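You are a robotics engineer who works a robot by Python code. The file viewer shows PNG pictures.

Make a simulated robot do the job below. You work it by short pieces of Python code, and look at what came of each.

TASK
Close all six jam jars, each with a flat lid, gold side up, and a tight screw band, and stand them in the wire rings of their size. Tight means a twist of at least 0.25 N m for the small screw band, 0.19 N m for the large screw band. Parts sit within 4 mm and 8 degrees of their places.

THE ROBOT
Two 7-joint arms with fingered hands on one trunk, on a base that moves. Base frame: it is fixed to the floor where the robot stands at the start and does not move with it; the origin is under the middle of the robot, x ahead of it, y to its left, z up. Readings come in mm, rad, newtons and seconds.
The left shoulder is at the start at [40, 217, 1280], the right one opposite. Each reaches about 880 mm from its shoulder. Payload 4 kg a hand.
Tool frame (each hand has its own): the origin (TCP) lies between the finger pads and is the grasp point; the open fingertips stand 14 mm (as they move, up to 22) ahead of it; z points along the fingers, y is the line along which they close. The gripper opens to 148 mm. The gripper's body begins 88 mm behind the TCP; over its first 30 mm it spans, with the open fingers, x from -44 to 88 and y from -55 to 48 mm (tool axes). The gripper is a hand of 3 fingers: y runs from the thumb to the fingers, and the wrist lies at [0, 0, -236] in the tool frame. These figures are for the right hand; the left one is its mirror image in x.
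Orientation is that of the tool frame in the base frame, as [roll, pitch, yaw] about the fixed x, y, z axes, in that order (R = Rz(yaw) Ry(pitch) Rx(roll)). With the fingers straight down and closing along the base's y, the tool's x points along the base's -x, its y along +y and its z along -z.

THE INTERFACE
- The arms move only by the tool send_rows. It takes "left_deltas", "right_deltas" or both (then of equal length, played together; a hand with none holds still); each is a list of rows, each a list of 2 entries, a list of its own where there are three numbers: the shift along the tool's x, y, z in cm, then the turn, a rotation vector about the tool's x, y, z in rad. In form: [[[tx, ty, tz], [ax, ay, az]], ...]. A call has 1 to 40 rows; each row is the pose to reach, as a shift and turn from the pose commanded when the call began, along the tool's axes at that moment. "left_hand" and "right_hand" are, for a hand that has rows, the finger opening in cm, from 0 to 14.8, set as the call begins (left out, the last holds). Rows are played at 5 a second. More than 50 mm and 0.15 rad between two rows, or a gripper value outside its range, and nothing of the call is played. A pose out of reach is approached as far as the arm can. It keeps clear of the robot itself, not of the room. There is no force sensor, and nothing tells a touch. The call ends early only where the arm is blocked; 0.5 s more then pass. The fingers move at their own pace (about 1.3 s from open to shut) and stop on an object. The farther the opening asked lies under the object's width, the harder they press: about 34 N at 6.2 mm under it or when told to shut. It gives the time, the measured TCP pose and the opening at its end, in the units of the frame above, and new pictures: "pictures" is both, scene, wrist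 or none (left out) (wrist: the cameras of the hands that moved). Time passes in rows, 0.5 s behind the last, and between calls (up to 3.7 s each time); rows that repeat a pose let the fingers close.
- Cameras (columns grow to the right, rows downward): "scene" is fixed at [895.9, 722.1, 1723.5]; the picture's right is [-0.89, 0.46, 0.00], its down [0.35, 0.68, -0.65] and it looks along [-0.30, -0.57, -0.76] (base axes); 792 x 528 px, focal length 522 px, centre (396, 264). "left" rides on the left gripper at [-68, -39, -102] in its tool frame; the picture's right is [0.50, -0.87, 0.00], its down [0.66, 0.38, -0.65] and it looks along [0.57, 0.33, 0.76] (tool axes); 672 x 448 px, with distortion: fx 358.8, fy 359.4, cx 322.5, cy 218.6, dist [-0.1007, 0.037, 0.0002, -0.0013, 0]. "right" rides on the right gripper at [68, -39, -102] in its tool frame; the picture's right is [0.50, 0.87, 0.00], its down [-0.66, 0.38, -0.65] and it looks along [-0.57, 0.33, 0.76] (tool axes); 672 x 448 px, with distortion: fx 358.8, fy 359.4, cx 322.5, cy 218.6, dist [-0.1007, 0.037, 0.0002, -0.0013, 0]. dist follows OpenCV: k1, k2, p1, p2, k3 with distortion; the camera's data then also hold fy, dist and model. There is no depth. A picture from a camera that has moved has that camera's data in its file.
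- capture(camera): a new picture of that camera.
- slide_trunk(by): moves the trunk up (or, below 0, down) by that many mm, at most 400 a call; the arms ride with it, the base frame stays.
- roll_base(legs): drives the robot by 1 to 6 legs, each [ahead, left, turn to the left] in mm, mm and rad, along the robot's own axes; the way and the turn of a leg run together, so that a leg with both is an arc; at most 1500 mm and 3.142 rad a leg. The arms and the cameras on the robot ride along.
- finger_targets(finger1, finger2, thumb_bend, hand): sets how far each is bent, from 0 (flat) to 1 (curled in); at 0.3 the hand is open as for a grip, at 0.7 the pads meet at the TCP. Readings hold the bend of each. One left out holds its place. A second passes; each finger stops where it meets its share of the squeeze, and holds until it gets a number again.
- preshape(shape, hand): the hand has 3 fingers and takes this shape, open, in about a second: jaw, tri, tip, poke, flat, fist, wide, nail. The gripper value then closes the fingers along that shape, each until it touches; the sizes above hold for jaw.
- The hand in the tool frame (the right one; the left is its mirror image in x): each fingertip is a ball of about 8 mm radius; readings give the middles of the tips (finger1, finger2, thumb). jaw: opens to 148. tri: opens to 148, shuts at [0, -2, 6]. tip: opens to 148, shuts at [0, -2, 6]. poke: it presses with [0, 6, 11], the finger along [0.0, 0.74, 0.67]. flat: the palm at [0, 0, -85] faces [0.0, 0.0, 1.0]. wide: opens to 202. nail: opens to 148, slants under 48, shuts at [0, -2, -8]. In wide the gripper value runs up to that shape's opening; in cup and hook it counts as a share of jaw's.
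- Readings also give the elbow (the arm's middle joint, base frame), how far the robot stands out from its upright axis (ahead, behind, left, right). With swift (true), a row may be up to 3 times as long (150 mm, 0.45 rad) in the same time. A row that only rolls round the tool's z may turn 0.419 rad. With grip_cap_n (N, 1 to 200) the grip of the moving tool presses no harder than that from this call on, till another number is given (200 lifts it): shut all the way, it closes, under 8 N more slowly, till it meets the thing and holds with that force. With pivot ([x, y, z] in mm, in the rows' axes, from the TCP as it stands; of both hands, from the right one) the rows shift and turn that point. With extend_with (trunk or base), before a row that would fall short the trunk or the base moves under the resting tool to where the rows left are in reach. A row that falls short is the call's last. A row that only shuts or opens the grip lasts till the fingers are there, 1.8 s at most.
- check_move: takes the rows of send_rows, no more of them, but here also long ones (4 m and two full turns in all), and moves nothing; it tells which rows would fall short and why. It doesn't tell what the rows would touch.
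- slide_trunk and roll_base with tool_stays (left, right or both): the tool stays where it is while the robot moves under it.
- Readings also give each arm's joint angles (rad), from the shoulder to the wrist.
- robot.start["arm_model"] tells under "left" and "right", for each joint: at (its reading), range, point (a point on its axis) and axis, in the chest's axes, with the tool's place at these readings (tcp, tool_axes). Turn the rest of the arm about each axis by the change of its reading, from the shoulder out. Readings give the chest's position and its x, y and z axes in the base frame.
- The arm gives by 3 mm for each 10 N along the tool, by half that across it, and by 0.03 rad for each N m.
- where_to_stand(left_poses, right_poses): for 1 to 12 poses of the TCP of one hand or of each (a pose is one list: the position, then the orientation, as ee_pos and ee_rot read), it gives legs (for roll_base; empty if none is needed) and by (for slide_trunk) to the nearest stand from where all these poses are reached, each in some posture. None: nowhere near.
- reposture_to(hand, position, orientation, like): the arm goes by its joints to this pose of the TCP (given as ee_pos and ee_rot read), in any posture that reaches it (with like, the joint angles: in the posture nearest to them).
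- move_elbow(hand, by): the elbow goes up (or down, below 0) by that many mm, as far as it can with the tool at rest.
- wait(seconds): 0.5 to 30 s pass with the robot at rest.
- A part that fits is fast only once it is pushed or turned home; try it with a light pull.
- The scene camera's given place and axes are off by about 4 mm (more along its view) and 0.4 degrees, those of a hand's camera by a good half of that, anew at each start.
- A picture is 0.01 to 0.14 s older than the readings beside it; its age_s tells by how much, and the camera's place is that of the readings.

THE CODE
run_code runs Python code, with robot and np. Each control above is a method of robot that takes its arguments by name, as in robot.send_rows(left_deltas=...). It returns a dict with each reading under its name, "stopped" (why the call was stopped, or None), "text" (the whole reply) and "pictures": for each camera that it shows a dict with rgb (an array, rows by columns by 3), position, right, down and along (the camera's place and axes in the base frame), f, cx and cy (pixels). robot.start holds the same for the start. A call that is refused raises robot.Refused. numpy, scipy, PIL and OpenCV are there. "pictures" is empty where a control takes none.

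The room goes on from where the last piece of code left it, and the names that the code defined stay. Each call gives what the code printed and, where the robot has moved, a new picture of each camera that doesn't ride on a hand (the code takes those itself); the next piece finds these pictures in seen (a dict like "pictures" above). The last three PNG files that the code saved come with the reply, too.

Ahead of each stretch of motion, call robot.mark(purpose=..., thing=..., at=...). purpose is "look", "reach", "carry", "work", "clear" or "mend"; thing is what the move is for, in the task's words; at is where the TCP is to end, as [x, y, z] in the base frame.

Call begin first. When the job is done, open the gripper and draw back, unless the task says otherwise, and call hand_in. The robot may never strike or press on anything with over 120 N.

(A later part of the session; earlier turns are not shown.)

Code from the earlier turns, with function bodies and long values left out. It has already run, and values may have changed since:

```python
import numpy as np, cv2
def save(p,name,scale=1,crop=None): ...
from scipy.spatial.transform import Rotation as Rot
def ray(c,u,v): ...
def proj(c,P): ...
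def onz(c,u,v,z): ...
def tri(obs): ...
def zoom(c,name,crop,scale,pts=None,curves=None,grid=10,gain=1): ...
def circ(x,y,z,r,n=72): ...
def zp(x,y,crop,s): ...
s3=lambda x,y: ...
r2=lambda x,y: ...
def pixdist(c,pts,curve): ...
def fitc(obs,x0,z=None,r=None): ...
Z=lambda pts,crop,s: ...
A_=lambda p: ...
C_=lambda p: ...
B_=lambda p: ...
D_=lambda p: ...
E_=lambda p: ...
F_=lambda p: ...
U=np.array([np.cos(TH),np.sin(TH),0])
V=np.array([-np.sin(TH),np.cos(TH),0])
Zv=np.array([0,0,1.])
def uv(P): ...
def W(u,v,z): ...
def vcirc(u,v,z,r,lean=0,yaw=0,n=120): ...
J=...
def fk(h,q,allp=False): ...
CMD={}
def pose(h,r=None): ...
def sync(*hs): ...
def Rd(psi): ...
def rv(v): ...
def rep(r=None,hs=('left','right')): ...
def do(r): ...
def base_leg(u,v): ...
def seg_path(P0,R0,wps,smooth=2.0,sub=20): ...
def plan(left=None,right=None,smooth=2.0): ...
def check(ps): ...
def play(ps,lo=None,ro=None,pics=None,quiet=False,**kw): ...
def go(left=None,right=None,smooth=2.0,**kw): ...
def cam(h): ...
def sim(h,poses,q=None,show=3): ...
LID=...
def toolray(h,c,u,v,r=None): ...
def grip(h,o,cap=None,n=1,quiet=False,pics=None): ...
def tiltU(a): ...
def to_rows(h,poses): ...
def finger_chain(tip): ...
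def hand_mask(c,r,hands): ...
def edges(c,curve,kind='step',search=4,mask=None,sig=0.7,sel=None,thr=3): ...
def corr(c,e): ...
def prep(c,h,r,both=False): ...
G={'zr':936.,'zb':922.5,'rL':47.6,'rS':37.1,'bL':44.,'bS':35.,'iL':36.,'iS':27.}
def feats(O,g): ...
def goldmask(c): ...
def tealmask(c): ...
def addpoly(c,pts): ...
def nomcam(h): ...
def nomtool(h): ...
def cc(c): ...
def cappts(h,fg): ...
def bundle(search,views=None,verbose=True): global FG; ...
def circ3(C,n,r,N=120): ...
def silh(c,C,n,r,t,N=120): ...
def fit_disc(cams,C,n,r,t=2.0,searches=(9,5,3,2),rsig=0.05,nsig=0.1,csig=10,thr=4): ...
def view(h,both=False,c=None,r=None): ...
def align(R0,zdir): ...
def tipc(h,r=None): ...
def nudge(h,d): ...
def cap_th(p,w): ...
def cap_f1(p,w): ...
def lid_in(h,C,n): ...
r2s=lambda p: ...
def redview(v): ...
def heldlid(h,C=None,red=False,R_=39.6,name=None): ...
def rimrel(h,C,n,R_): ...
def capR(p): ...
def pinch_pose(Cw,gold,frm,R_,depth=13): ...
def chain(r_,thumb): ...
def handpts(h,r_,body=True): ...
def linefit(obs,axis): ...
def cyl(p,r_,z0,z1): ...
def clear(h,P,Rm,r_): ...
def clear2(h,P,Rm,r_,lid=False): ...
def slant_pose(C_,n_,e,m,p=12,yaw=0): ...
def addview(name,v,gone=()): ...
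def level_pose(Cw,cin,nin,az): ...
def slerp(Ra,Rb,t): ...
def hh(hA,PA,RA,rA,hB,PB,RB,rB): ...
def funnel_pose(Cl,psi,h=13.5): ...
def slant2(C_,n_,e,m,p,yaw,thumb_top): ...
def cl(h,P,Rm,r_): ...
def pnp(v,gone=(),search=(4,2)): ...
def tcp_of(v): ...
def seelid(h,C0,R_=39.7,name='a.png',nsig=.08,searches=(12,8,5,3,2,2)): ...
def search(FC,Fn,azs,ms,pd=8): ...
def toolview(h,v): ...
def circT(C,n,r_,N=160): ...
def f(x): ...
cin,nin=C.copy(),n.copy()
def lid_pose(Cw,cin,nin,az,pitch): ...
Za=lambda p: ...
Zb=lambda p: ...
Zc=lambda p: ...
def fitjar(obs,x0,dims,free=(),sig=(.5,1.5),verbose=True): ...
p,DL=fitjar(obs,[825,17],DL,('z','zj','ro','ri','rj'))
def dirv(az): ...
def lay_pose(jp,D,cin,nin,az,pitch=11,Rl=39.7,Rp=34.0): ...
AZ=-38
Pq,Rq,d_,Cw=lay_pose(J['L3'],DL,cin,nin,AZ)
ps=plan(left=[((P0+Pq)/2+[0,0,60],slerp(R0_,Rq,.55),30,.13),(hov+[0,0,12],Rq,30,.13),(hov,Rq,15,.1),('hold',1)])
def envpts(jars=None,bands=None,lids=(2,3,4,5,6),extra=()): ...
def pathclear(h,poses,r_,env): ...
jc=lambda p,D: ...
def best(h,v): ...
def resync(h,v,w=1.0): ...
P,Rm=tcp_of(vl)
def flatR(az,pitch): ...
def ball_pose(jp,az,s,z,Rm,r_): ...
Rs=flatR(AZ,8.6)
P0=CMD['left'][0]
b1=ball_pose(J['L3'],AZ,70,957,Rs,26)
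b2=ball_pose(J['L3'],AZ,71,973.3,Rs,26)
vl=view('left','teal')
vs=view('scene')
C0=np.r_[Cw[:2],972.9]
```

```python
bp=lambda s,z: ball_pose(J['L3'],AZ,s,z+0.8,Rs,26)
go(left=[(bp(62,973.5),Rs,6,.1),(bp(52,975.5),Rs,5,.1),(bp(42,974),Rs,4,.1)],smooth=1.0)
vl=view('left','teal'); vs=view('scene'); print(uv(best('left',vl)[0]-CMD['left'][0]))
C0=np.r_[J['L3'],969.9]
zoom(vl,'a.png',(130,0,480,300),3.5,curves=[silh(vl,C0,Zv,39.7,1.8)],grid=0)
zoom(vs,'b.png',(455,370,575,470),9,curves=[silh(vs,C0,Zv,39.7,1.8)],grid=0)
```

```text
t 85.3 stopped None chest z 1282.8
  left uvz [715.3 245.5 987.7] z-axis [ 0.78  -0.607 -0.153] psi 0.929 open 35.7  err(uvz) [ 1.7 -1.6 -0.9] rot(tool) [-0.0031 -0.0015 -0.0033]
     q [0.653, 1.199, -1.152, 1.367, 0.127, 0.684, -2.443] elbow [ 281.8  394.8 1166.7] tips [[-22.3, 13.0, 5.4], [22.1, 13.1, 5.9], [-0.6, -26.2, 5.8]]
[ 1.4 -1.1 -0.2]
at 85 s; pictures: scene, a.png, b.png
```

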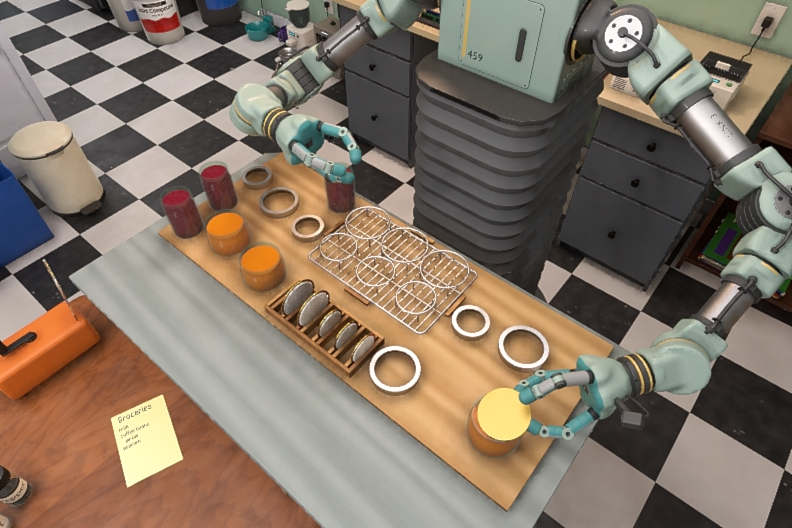

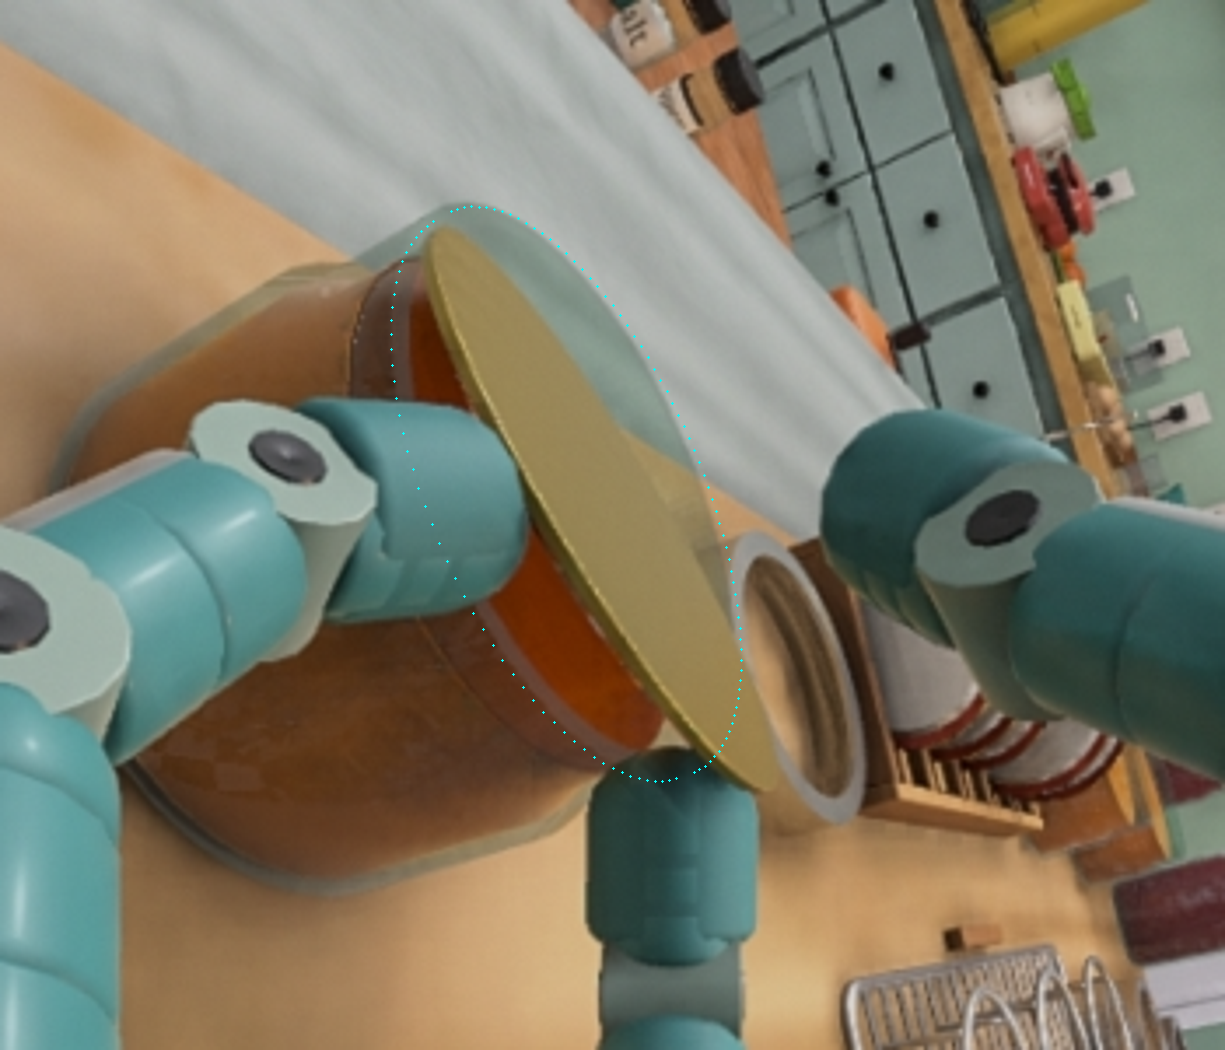

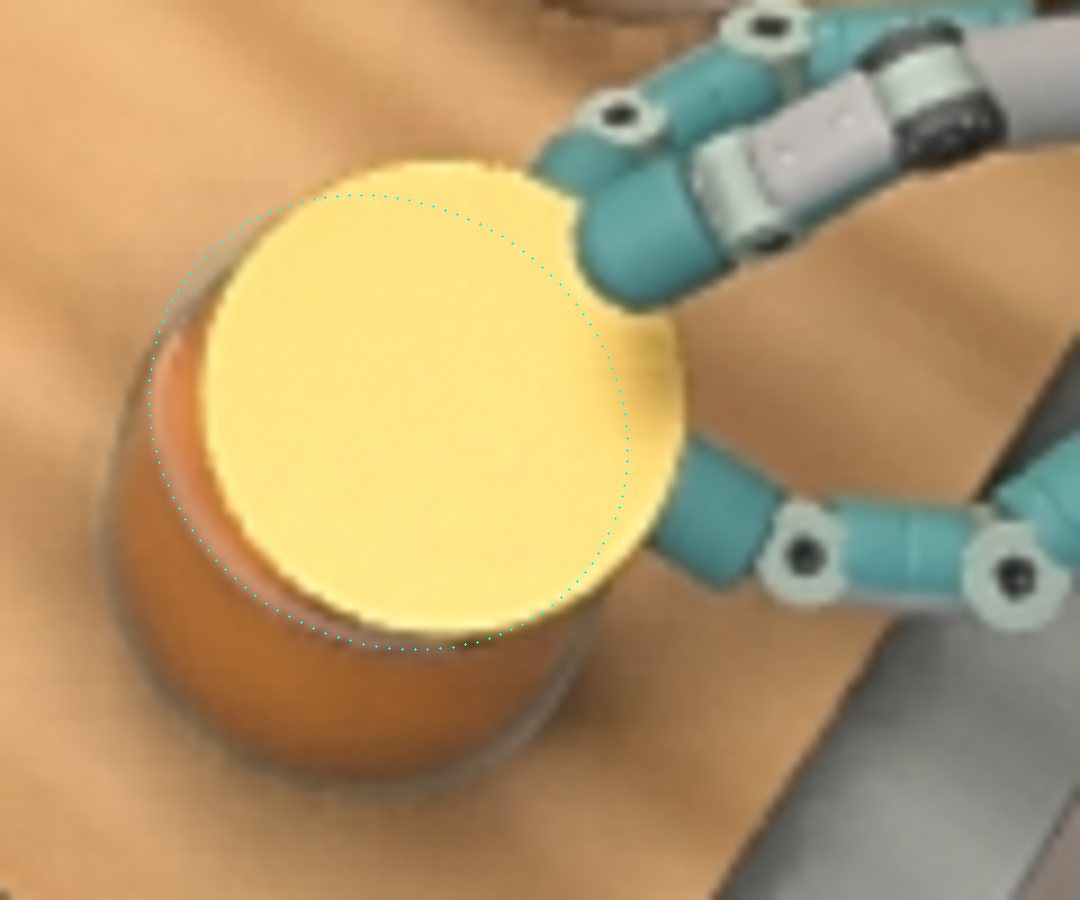

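```python
robot.mark(purpose='mend',thing='large flat lid',at=list(bp(64,973)))
go(left=[(bp(50,971.5),Rs,6,.1),(bp(66,971.5),Rs,10,.1)],smooth=1.0)
vl=view('left','teal'); vs=view('scene'); vs['mask']=tealmask(vs)
best_=None
for d_ in (8,11,14,18):
    for t in (0,.14):
        C,n,rr,st=fit_disc([vl,vs],np.r_[J['L3'],972.5]-dirv(AZ)*d_,Zv+dirv(AZ)*t,39.7,t=1.8,rsig=.02,searches=(6,4,3,2),nsig=.1,csig=5)
        sc=sum(a/(1+(b/.3)**2) for a,b in st)
        if best_ is None or sc>best_[0]: best_=(sc,C,n,st)
sc,C,n,st=best_; print('offset',uv(C-np.r_[J['L3'],969]),'tilt',uv(n*100),st)
zoom(vl,'a.png',(130,0,480,300),3.5,curves=[silh(vl,C,n,39.7,1.8)],grid=0)
zoom(vs,'b.png',(455,370,575,470),9,curves=[silh(vs,C,n,39.7,1.8)],grid=0)
```

```text
t 86.5 stopped None chest z 1282.8
  left uvz [693.6 261.3 984.2] z-axis [ 0.78  -0.607 -0.151] psi 0.929 open 35.7  err(uvz) [-1.  -0.6 -1.9] rot(tool) [-0.0011 -0.0015 -0.0033]
     q [0.59, 1.239, -1.124, 1.375, 0.145, 0.74, -2.494] elbow [ 273.   403.1 1172.2] tips [[-22.3, 13.0, 5.4], [22.1, 13.1, 5.9], [-0.6, -26.2, 5.8]]
offset [-6.8  5.4  2.9] tilt [ 7.3 -5.6 99.6] [(86, 0.22), (120, 0.11)]
at 86 s; pictures: scene, a.png, b.png
```

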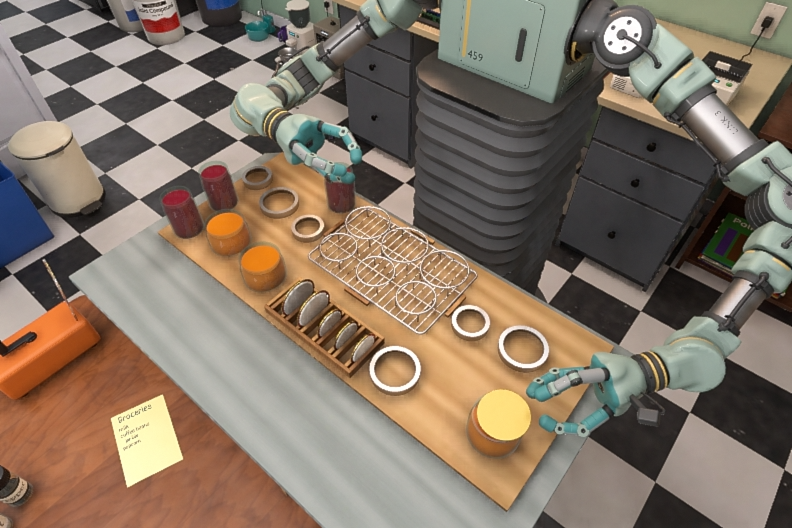

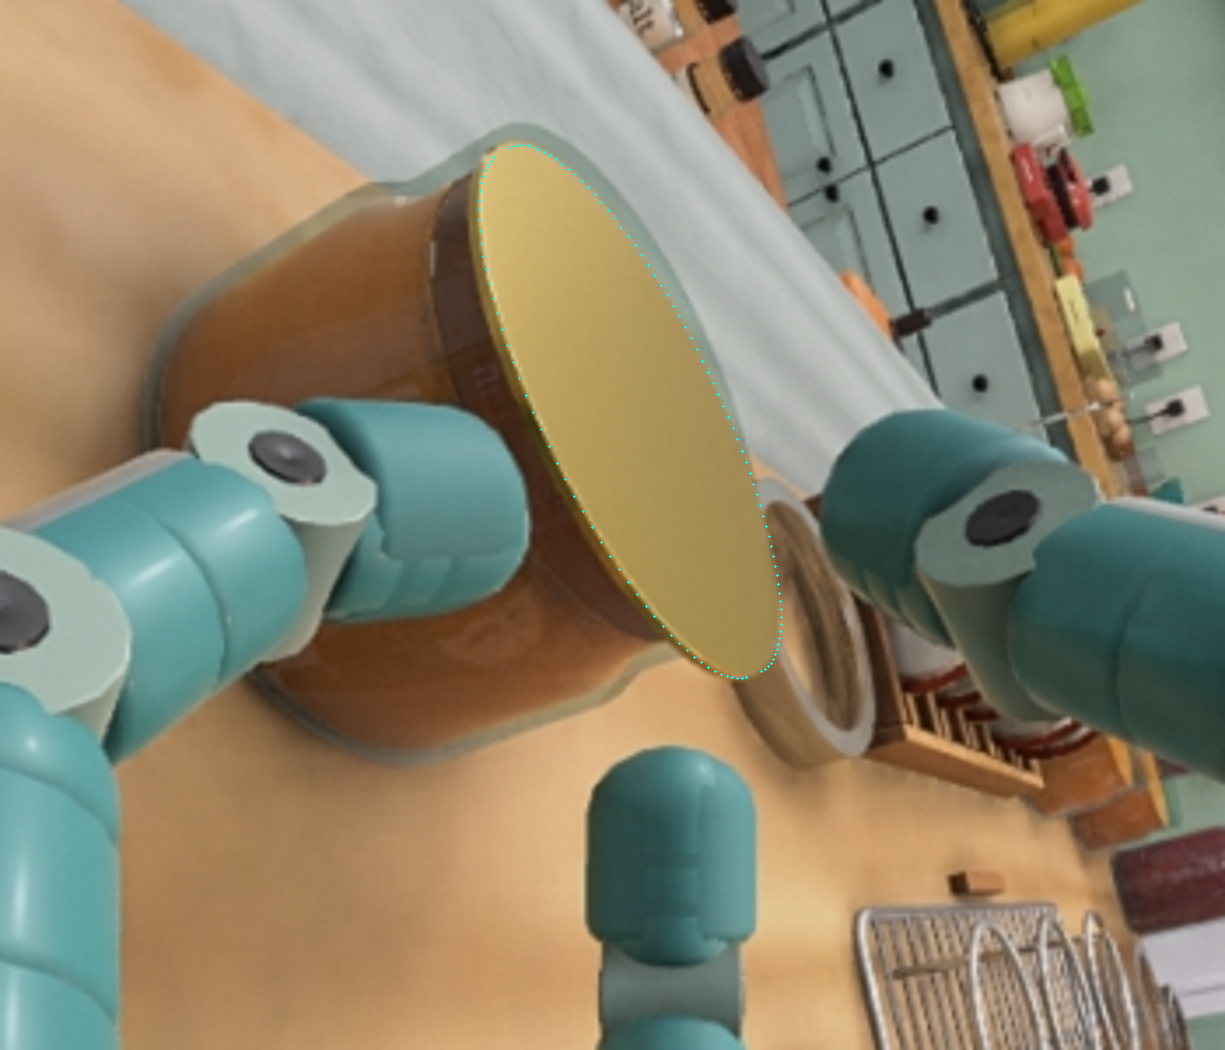

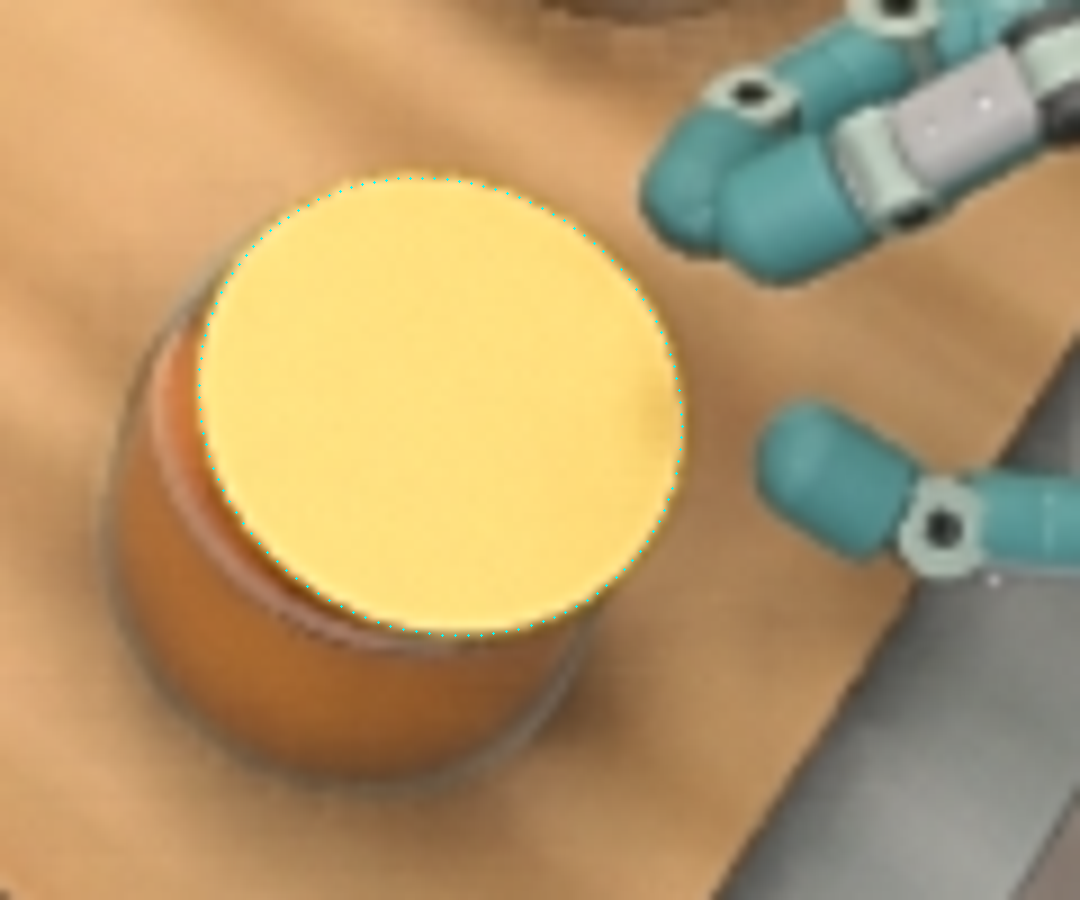

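```python
print(DL, {k:uv(np.r_[v,0]) for k,v in J.items()}, G, LID)
rep()
vL=view('left','teal'); zoom(vL,'a.png',(0,0,672,448),2,grid=0)
vS=view('scene'); zoom(vS,'b.png',(0,0,792,528),2,grid=0)
```

```text
{'z': np.float64(969.0132325763547), 'zj': np.float64(960.1961473697451), 'zb': 909, 'ro': np.float64(39.73154641377294), 'ri': np.float64(36.49223290493154), 'rj': np.float64(36.357553928285576), 'rb': 41.5} {'S1': array([ 516. , -336.3,    0. ]), 'S2': array([ 683.1, -545. ,    0. ]), 'S3': array([ 783.7, -538.7,    0. ]), 'L1': array([ 750.7, -436.4,    0. ]), 'L2': array([ 765.8, -305.9,    0. ]), 'L3': array([749.8, 218.8,   0. ])} {'zr': np.float64(937.6276822617858), 'zb': np.float64(924.3017218294355), 'rL': np.float64(46.73057914726591), 'rS': np.float64(36.79926387942992), 'bL': np.float64(43.4510455387935), 'bS': np.float64(34.53033006142278), 'iL': np.float64(35.591198898297876), 'iS': np.float64(26.488393289069638)} {1: (780.5, -230.2, 950.4, 40), 2: (780.5, -190, 950.4, 40), 3: (780, -152, 950.4, 40), 4: (780, -113, 940.5, 30.7), 5: (780, -73, 940.5, 30.7), 6: (780, -33, 940.5, 30.7)}
t 86.5 stopped None chest z 1282.8
  left uvz [693.6 261.3 984.2] z-axis [ 0.78  -0.607 -0.151] psi 0.929 open 35.7  err(uvz) [-1.  -0.6 -1.9] rot(tool) [-0.0011 -0.0015 -0.0033]
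     q [0.59, 1.239, -1.124, 1.375, 0.145, 0.74, -2.494] elbow [ 273.   403.1 1172.2] tips [[-22.3, 13.0, 5.4], [22.1, 13.1, 5.9], [-0.6, -26.2, 5.8]]
  right uvz [ 609.7 -207.2 1138.1] z-axis [ 0.     0.997 -0.072] psi -0.688 open 23.0  err(uvz) [-0.3  2.8 -1.9] rot(tool) [ 0.0018 -0.0038  0.0023]
     q [0.653, 0.667, -0.55, 1.803, -1.332, 1.211, 1.826] elbow [ 384.6 -578.3 1065.6] tips [[16.8, 10.5, 6.7], [-17.0, 8.9, 5.9], [0.4, -19.9, 6.2]]
at 86 s; pictures: a.png, b.png
```

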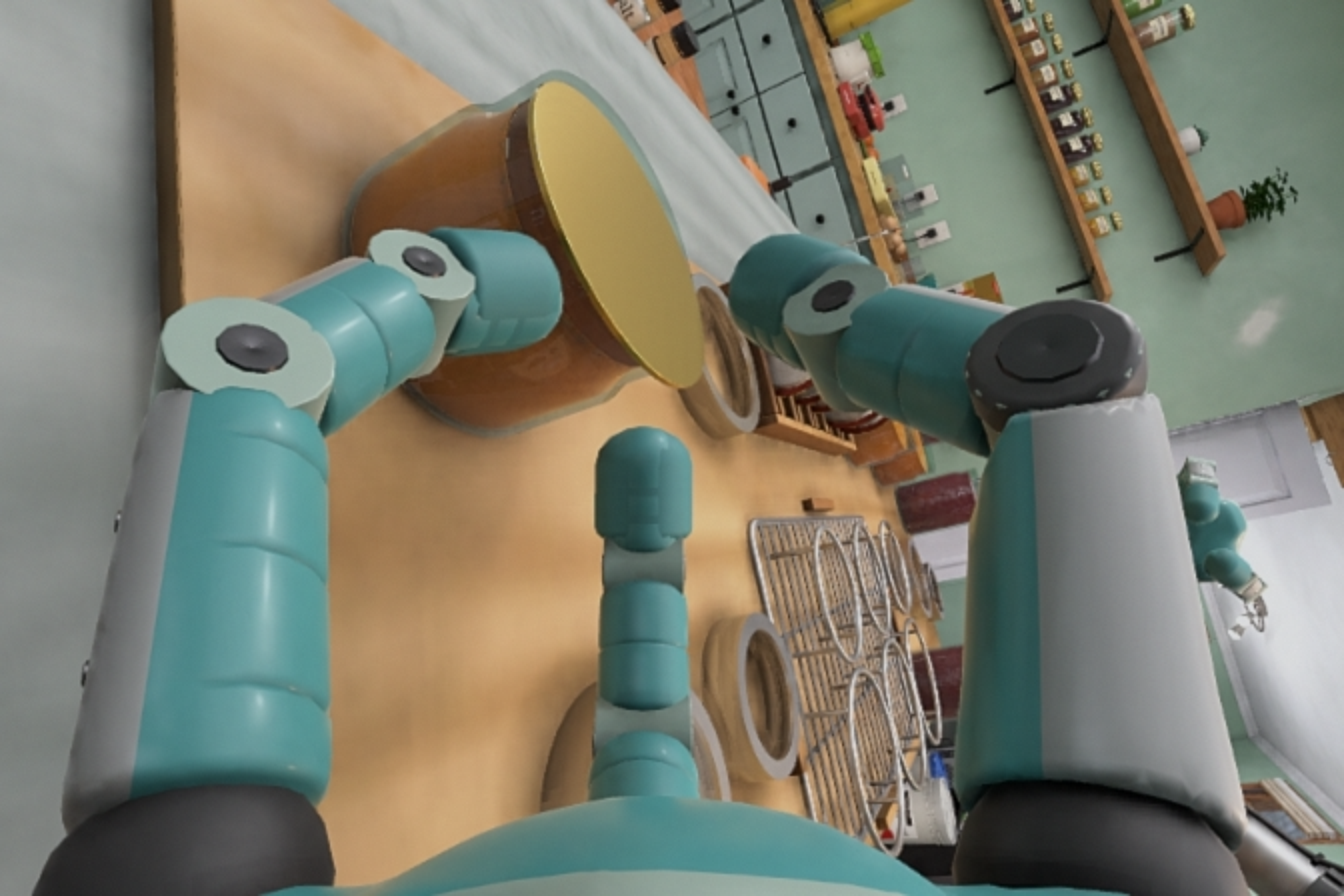

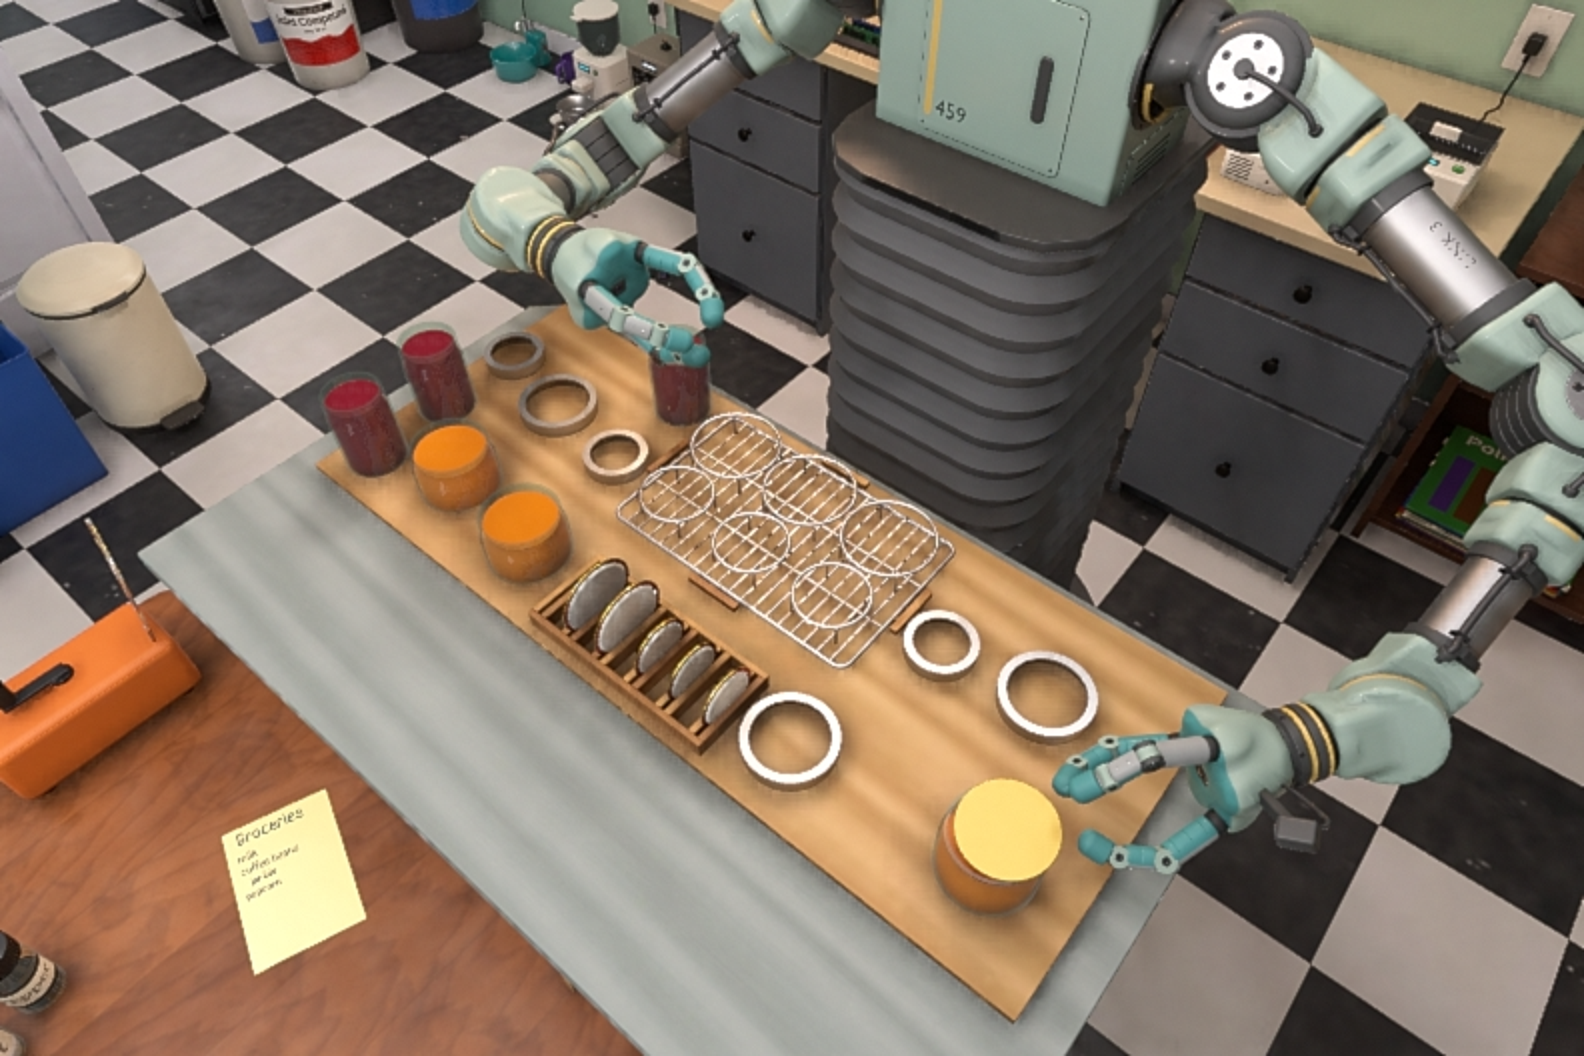

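```python
jp=J['L3']
C0=np.r_[jp,971.9]-6.8*U+5.4*V; n0=Zv*np.cos(.092)+dirv(-38)*np.sin(.092)
C,n,rr,st=fit_disc([vL],C0,n0,39.7,t=1.8,rsig=.02,searches=(4,3,2,2),nsig=.05,csig=3)
print(uv(C),uv(n*100),st, 'off',uv(C-np.r_[jp,0]))
P,Rm=tcp_of(vL); print('tcp by cam',uv(P),'read',uv(pose('left')[0]),'cmd',uv(CMD['left'][0]))
e=-dirv(-38); e=e-(e@n)*n; e/=np.linalg.norm(e); E=C+39.7*e; print('near edge',uv(E),'in tool',np.round(Rm.T@(E-P),1))
zoom(vL,'a.png',(150,20,400,230),5,curves=[silh(vL,C,n,39.7,1.8),circ(*jp,DL['z'],DL['ro']),circ(*jp,909,41.5)],grid=0)
```

```text
[742.8 225.2 972.2] [ 7.1 -6.  99.6] [(89, 0.18)] off [ -7.    6.3 972.2]
tcp by cam [694.5 262.2 985. ] read [693.6 261.3 984.2] cmd [694.7 261.9 986.1]
near edge [711.7 249.5 975.9] in tool [-0.5  5.8 22.5]
at 86 s; pictures: a.png
```

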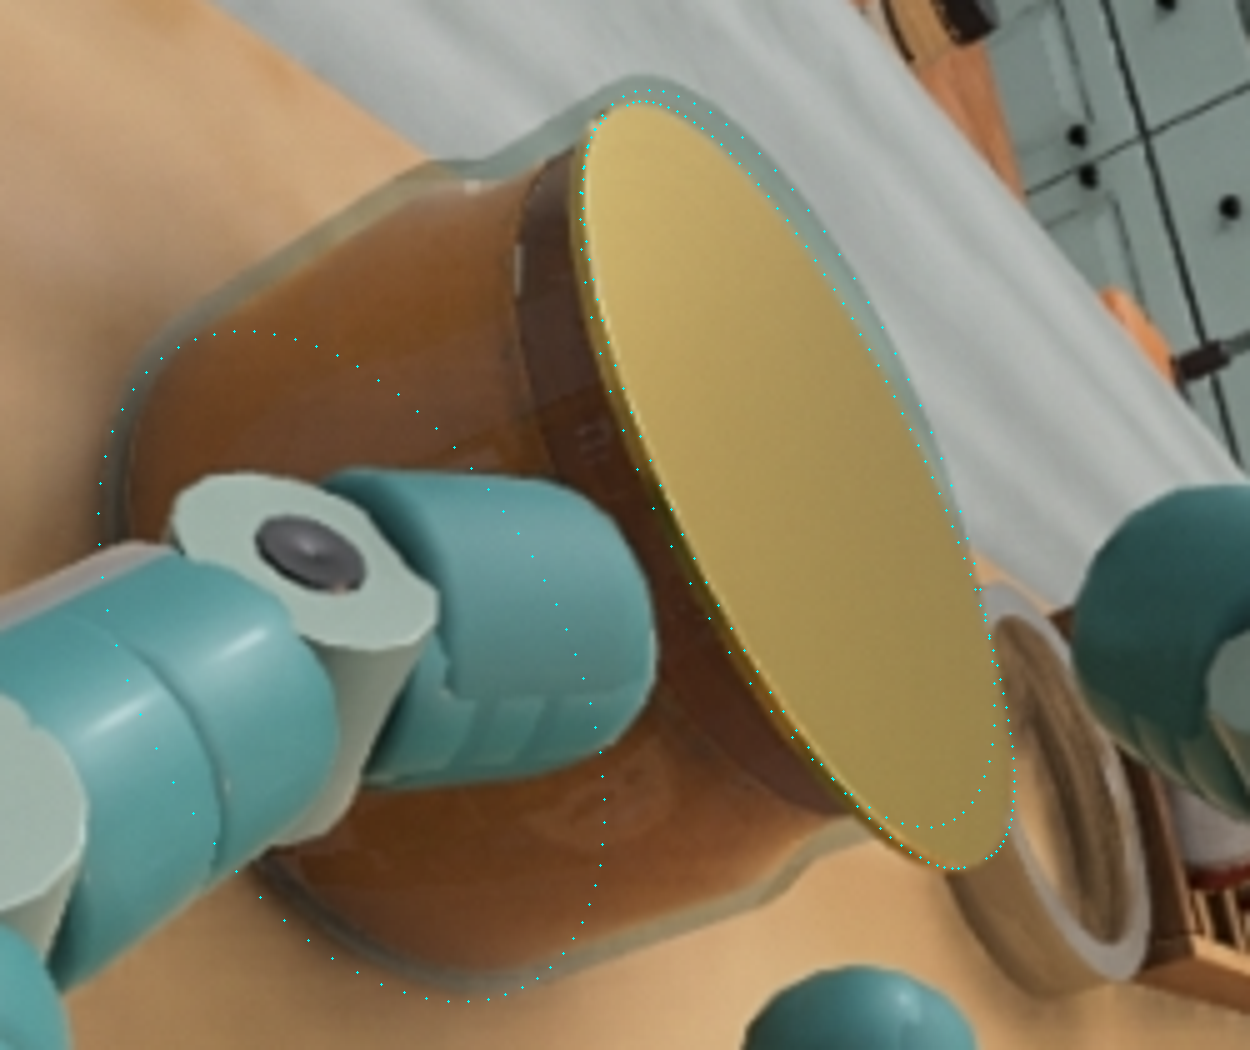

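```python
Rs=flatR(-38,8.6)
print(np.round(Rot.from_matrix(CMD['left'][1].T@Rs).as_rotvec(),4))
off=CMD['left'][0]-P
def groove(jp,az,s,z,Rm): return np.r_[jp,z]-dirv(az)*s-Rm@np.array([0,-2,12.])
g=lambda s,z: groove(jp,-40.5,s,z,Rs)+off
robot.mark(purpose='work',thing='large flat lid on the jar',at=list(g(40,971)))
ps=plan(left=[(g(57,976),Rs,4,.1),(g(50.5,975.9),Rs,3.5,.1),(g(42,974.8),Rs,2,.1),(g(39.9,973),Rs,1.3,.1),(g(40.2,970.5),Rs,1.5,.1)],smooth=1.0)
print(len(ps['left']))
r=play(ps,lo=0)
vL=view('left','teal'); P2,R2_=tcp_of(vL); print(uv(P2))
zoom(vL,'a.png',(120,0,450,260),4,curves=[circ(*jp,970.8,39.7)],grid=0)
```

```text
[-0.  0.  0.]
14
t 89.5 stopped None chest z 1283.8
  left uvz [708.6 252.7 971.8] z-axis [ 0.78  -0.607 -0.151] psi 0.929 open 0.2  err(uvz) [-1.2  0.5  0.5] rot(tool) [-0.0011 -0.0015 -0.0033]
     q [0.611, 1.176, -1.131, 1.314, 0.112, 0.738, -2.477] elbow [ 282.5  392.6 1157. ] tips [[-7.1, 4.0, 5.9], [5.0, 4.4, 4.9], [-0.1, -3.6, 6.1]]
[708.5 252.5 973.2]
at 89 s; pictures: scene, a.png
```

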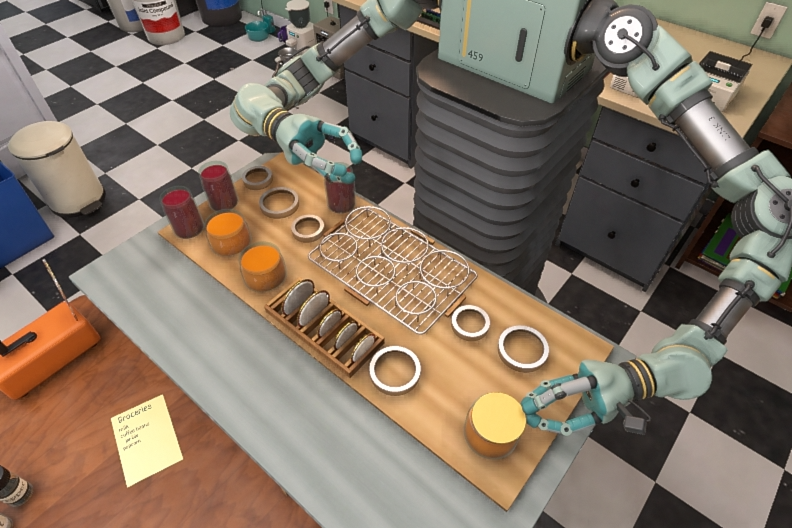

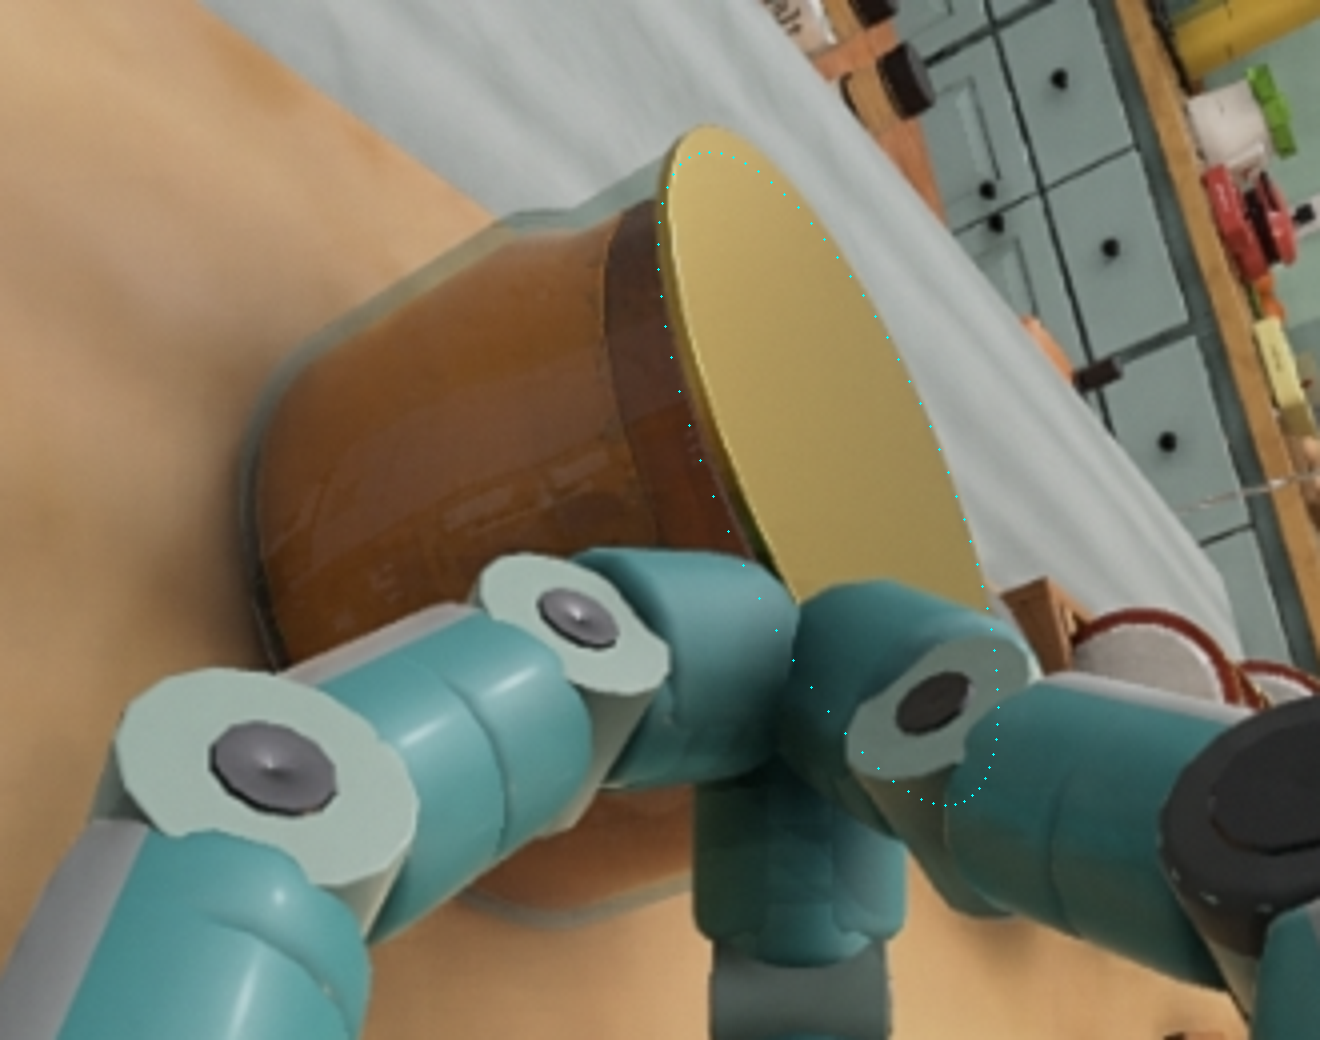

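```python
best_=[]
for dz,dd,tl in [(1,0,0),(2,2,0),(2,0,.05),(3,3,.03),(3,-2,.08)]:
    C0=np.r_[jp,969.9+dz]+dirv(-40)*dd; n0=Zv*np.cos(tl)+dirv(-40)*np.sin(tl)
    C,n,rr,st=fit_disc([vL],C0,n0,39.7,t=1.8,rsig=.02,searches=(8,5,3,2,2),nsig=.08,csig=5)
    print(uv(C-np.r_[jp,0]),uv(n*100),st); best_.append((st[0][1]/st[0][0],C,n))
_,C,n=min(best_,key=lambda x:x[0])
zoom(vL,'a.png',(160,10,400,240),5,curves=[silh(vL,C,n,39.7,1.8),circ(*jp,DL['z'],DL['ro']),circ(*jp,909,41.5),circ(*jp,DL['zj'],DL['rj'])],grid=0)
vS=view('scene'); zoom(vS,'b.png',(450,375,550,470),10,curves=[circ(*jp,970.8,39.7),circ(*jp,909,41.5)],grid=0)
```

```text
[1.400e+00 7.000e-01 9.724e+02] [ 3.6 -4.6 99.8] [(73, 0.12)]
[ 2.20e+00 -1.00e-01  9.72e+02] [ 3.5 -4.5 99.8] [(75, 0.14)]
[1.300e+00 9.000e-01 9.724e+02] [ 3.6 -4.7 99.8] [(73, 0.12)]
[ 2.300e+00 -2.000e-01  9.719e+02] [ 3.4 -4.5 99.8] [(75, 0.13)]
[9.000e-01 1.300e+00 9.726e+02] [ 3.6 -4.8 99.8] [(72, 0.12)]
at 89 s; pictures: a.png, b.png
```

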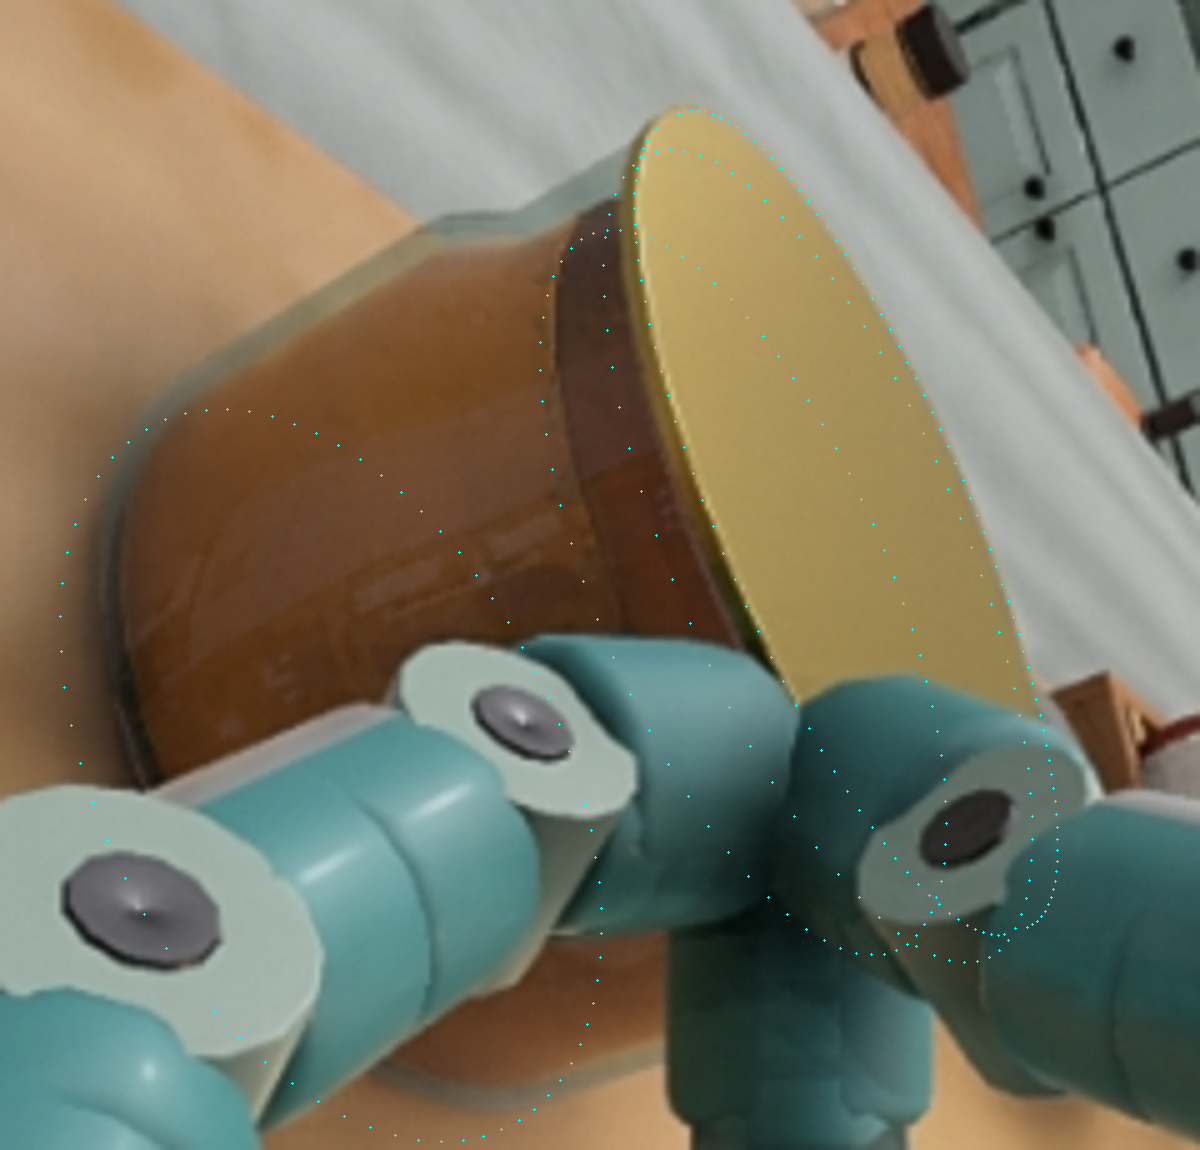

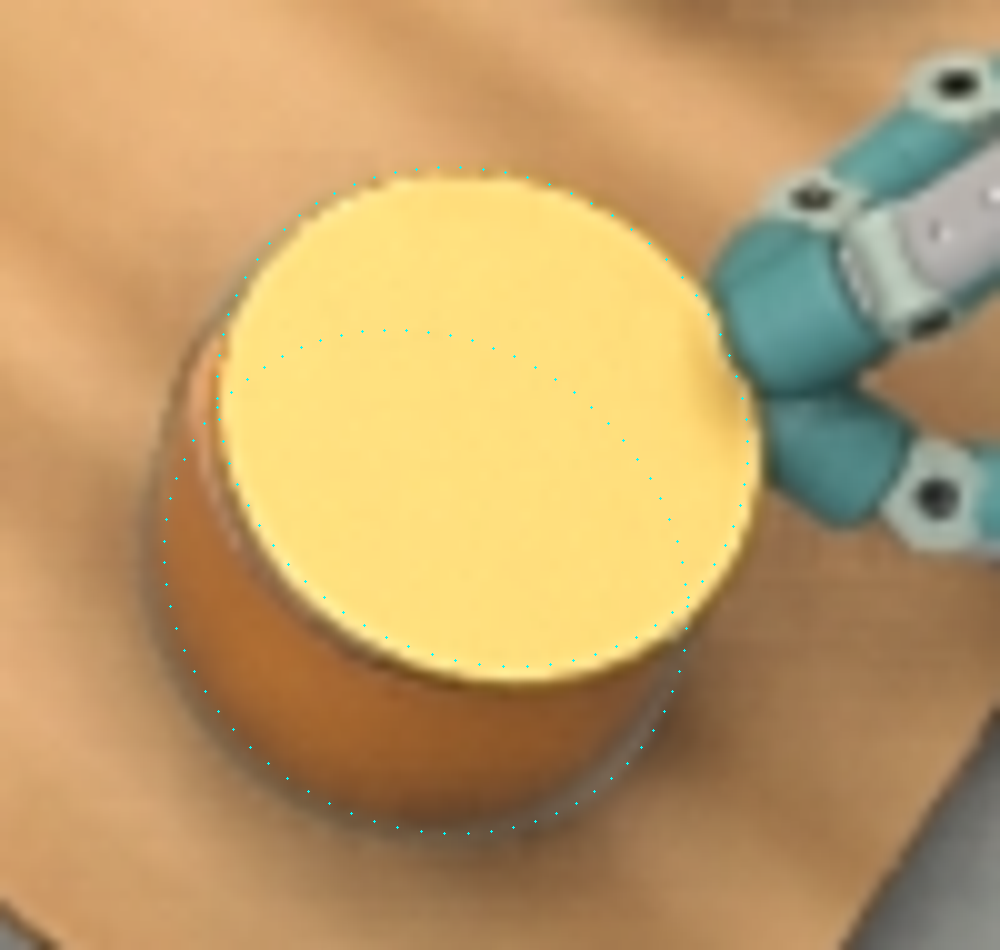

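```python
crop=(160,10)
jam=Z([(565,260),(556,320),(560,400),(575,470),(598,545),(620,620)],crop,5)
bot=Z([(112,500),(100,560),(102,630),(116,710),(140,780),(400,1078),(450,1100),(500,1108),(560,1098)],crop,5)
botS=Z([(143,560),(152,640),(190,720),(260,790),(350,835),(440,845),(540,830),(620,780)],(450,375),10)
p,d=fitjar([(vL,'j',jam),(vL,'b',bot)],jp,DL)
p2,d=fitjar([(vL,'j',jam)],jp,DL)
p3,d=fitjar([(vS,'b',botS)],jp,DL)
e=-dirv(-38); e=e-(e@n)*n; e/=np.linalg.norm(e); E=C+39.7*e; print('lid',uv(C),'near edge',uv(E),'in tool',np.round(R2_.T@(E-P2),1))
C2,n2,rr,st=fit_disc([vL,vS],C,n,39.7,t=1.8,rsig=.02,searches=(3,2,2),nsig=.08,csig=5);print(uv(C2),uv(n2*100),st)
zoom(vL,'a.png',(260,110,380,200),10,curves=[],grid=0,gain=1.6)
```

```text
[755.2 211.7] {} rms px 1.71 [[1.9, -0.2, -0.3]]
[753.6 215.9] {} rms px 0.42 [[-0.0, 0.0, 0.0]]
[754.1 217.8] {} rms px 0.4 [[0.0, 0.0, 0.0]]
lid [751.2 219.6 972.4] near edge [720.  244.  974.6] in tool [-0.2 -3.6 13.9]
[751.6 220.7 972.6] [ 4.1 -4.7 99.8] [(73, 0.32), (107, 0.13)]
at 89 s; pictures: a.png
```

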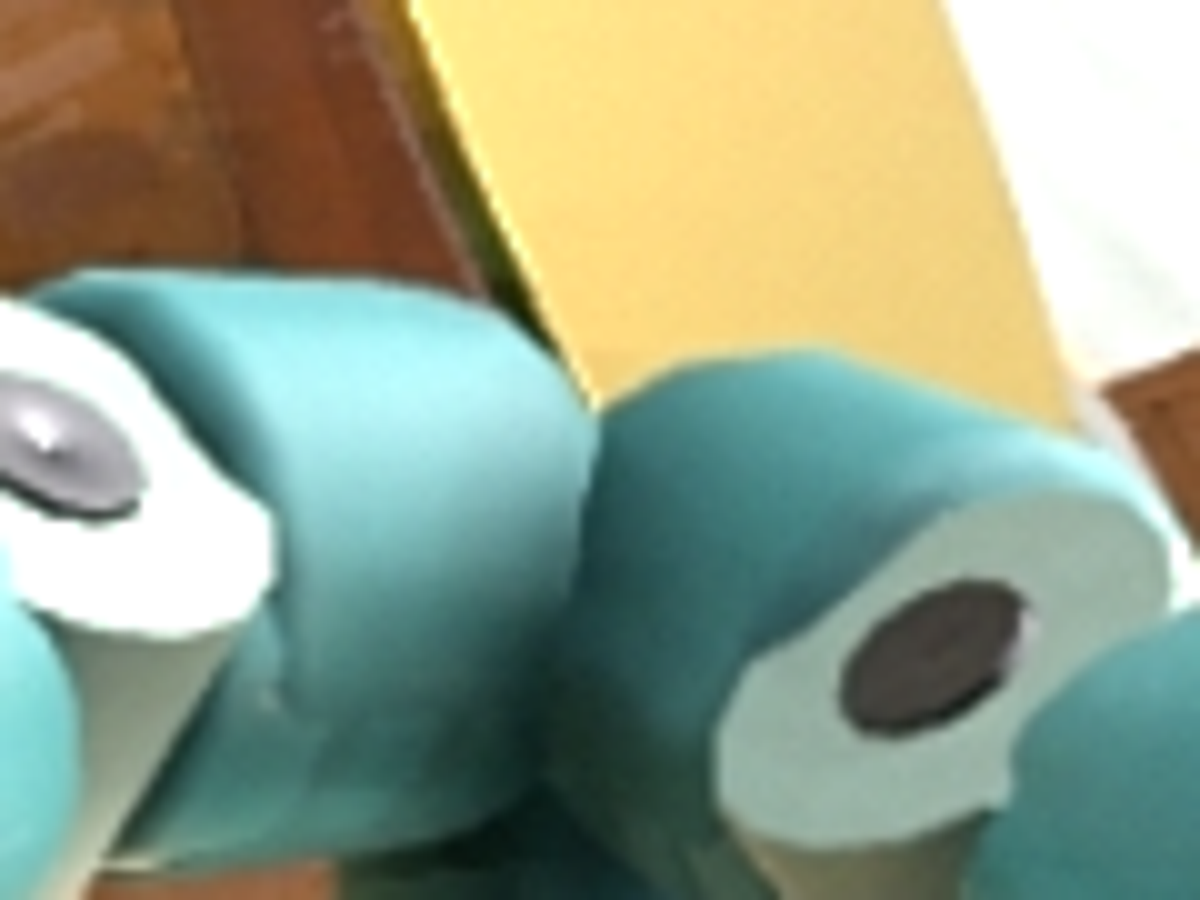

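```python
J['L3']=W(753.8,216.2,0)[:2]; jp=J['L3']
off=CMD['left'][0]-P2
Rg=flatR(-38,20)
def Fpose(c,az,s,z,Rm,o=3.2): return np.r_[c[:2],z]-dirv(az)*s-Rm@np.array([0,(o/2+8)/2,6.])
f=lambda s,z: Fpose(C,-38,s,z,Rg)+off
robot.mark(purpose='mend',thing='large flat lid on the jar',at=list(f(46.3,968)))
ps=plan(left=[(f(50,971.2),Rg,3,.06),(f(46.5,970.8),Rg,2,.1),(f(46.3,968.3),Rg,1.5,.1)],smooth=1.0)
print(len(ps['left']))
r=play(ps,lo=3.2)
vL=view('left','teal'); P3,R3_=tcp_of(vL); print(uv(P3))
C3,n3,rr,st=fit_disc([vL],C,Zv+.02*dirv(-40),39.7,t=1.8,rsig=.02,searches=(10,8,5,3,2,2),nsig=.08,csig=4)
print(uv(C3),uv(n3*100),st)
e=-dirv(-38); e=e-(e@n3)*n3; e/=np.linalg.norm(e); E=C3+39.7*e; print('near edge',uv(E),'in tool',np.round(R3_.T@(E-P3),1))
zoom(vL,'a.png',(160,10,440,260),5,curves=[silh(vL,C3,n3,39.7,1.8),circ(*jp,DL['z'],DL['ro']),circ(*jp,909,41.5),circ(*jp,DL['zj'],DL['rj'])],grid=0)
```

```text
8
t 91.4 stopped None chest z 1284.1
  left uvz [712.  250.4 972.8] z-axis [ 0.744 -0.576 -0.338] psi 0.915 open 2.8  err(uvz) [-0.8  0.2 -0.2] rot(tool) [ 0.0039 -0.0044 -0.0026]
     q [0.831, 1.244, -1.333, 1.424, -0.066, 0.524, -2.136] elbow [ 290.3  402.8 1192.6] tips [[-9.4, 5.1, 6.2], [7.9, 4.9, 6.8], [-0.2, -8.9, 6.3]]
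[711.3 251.2 973.3]
[748.8 223.  973.4] [ 4.  -4.8 99.8] [(74, 0.21)]
near edge [717.6 247.4 975.8] in tool [-0.8 -4.8  6. ]
at 91 s; pictures: scene, a.png
```

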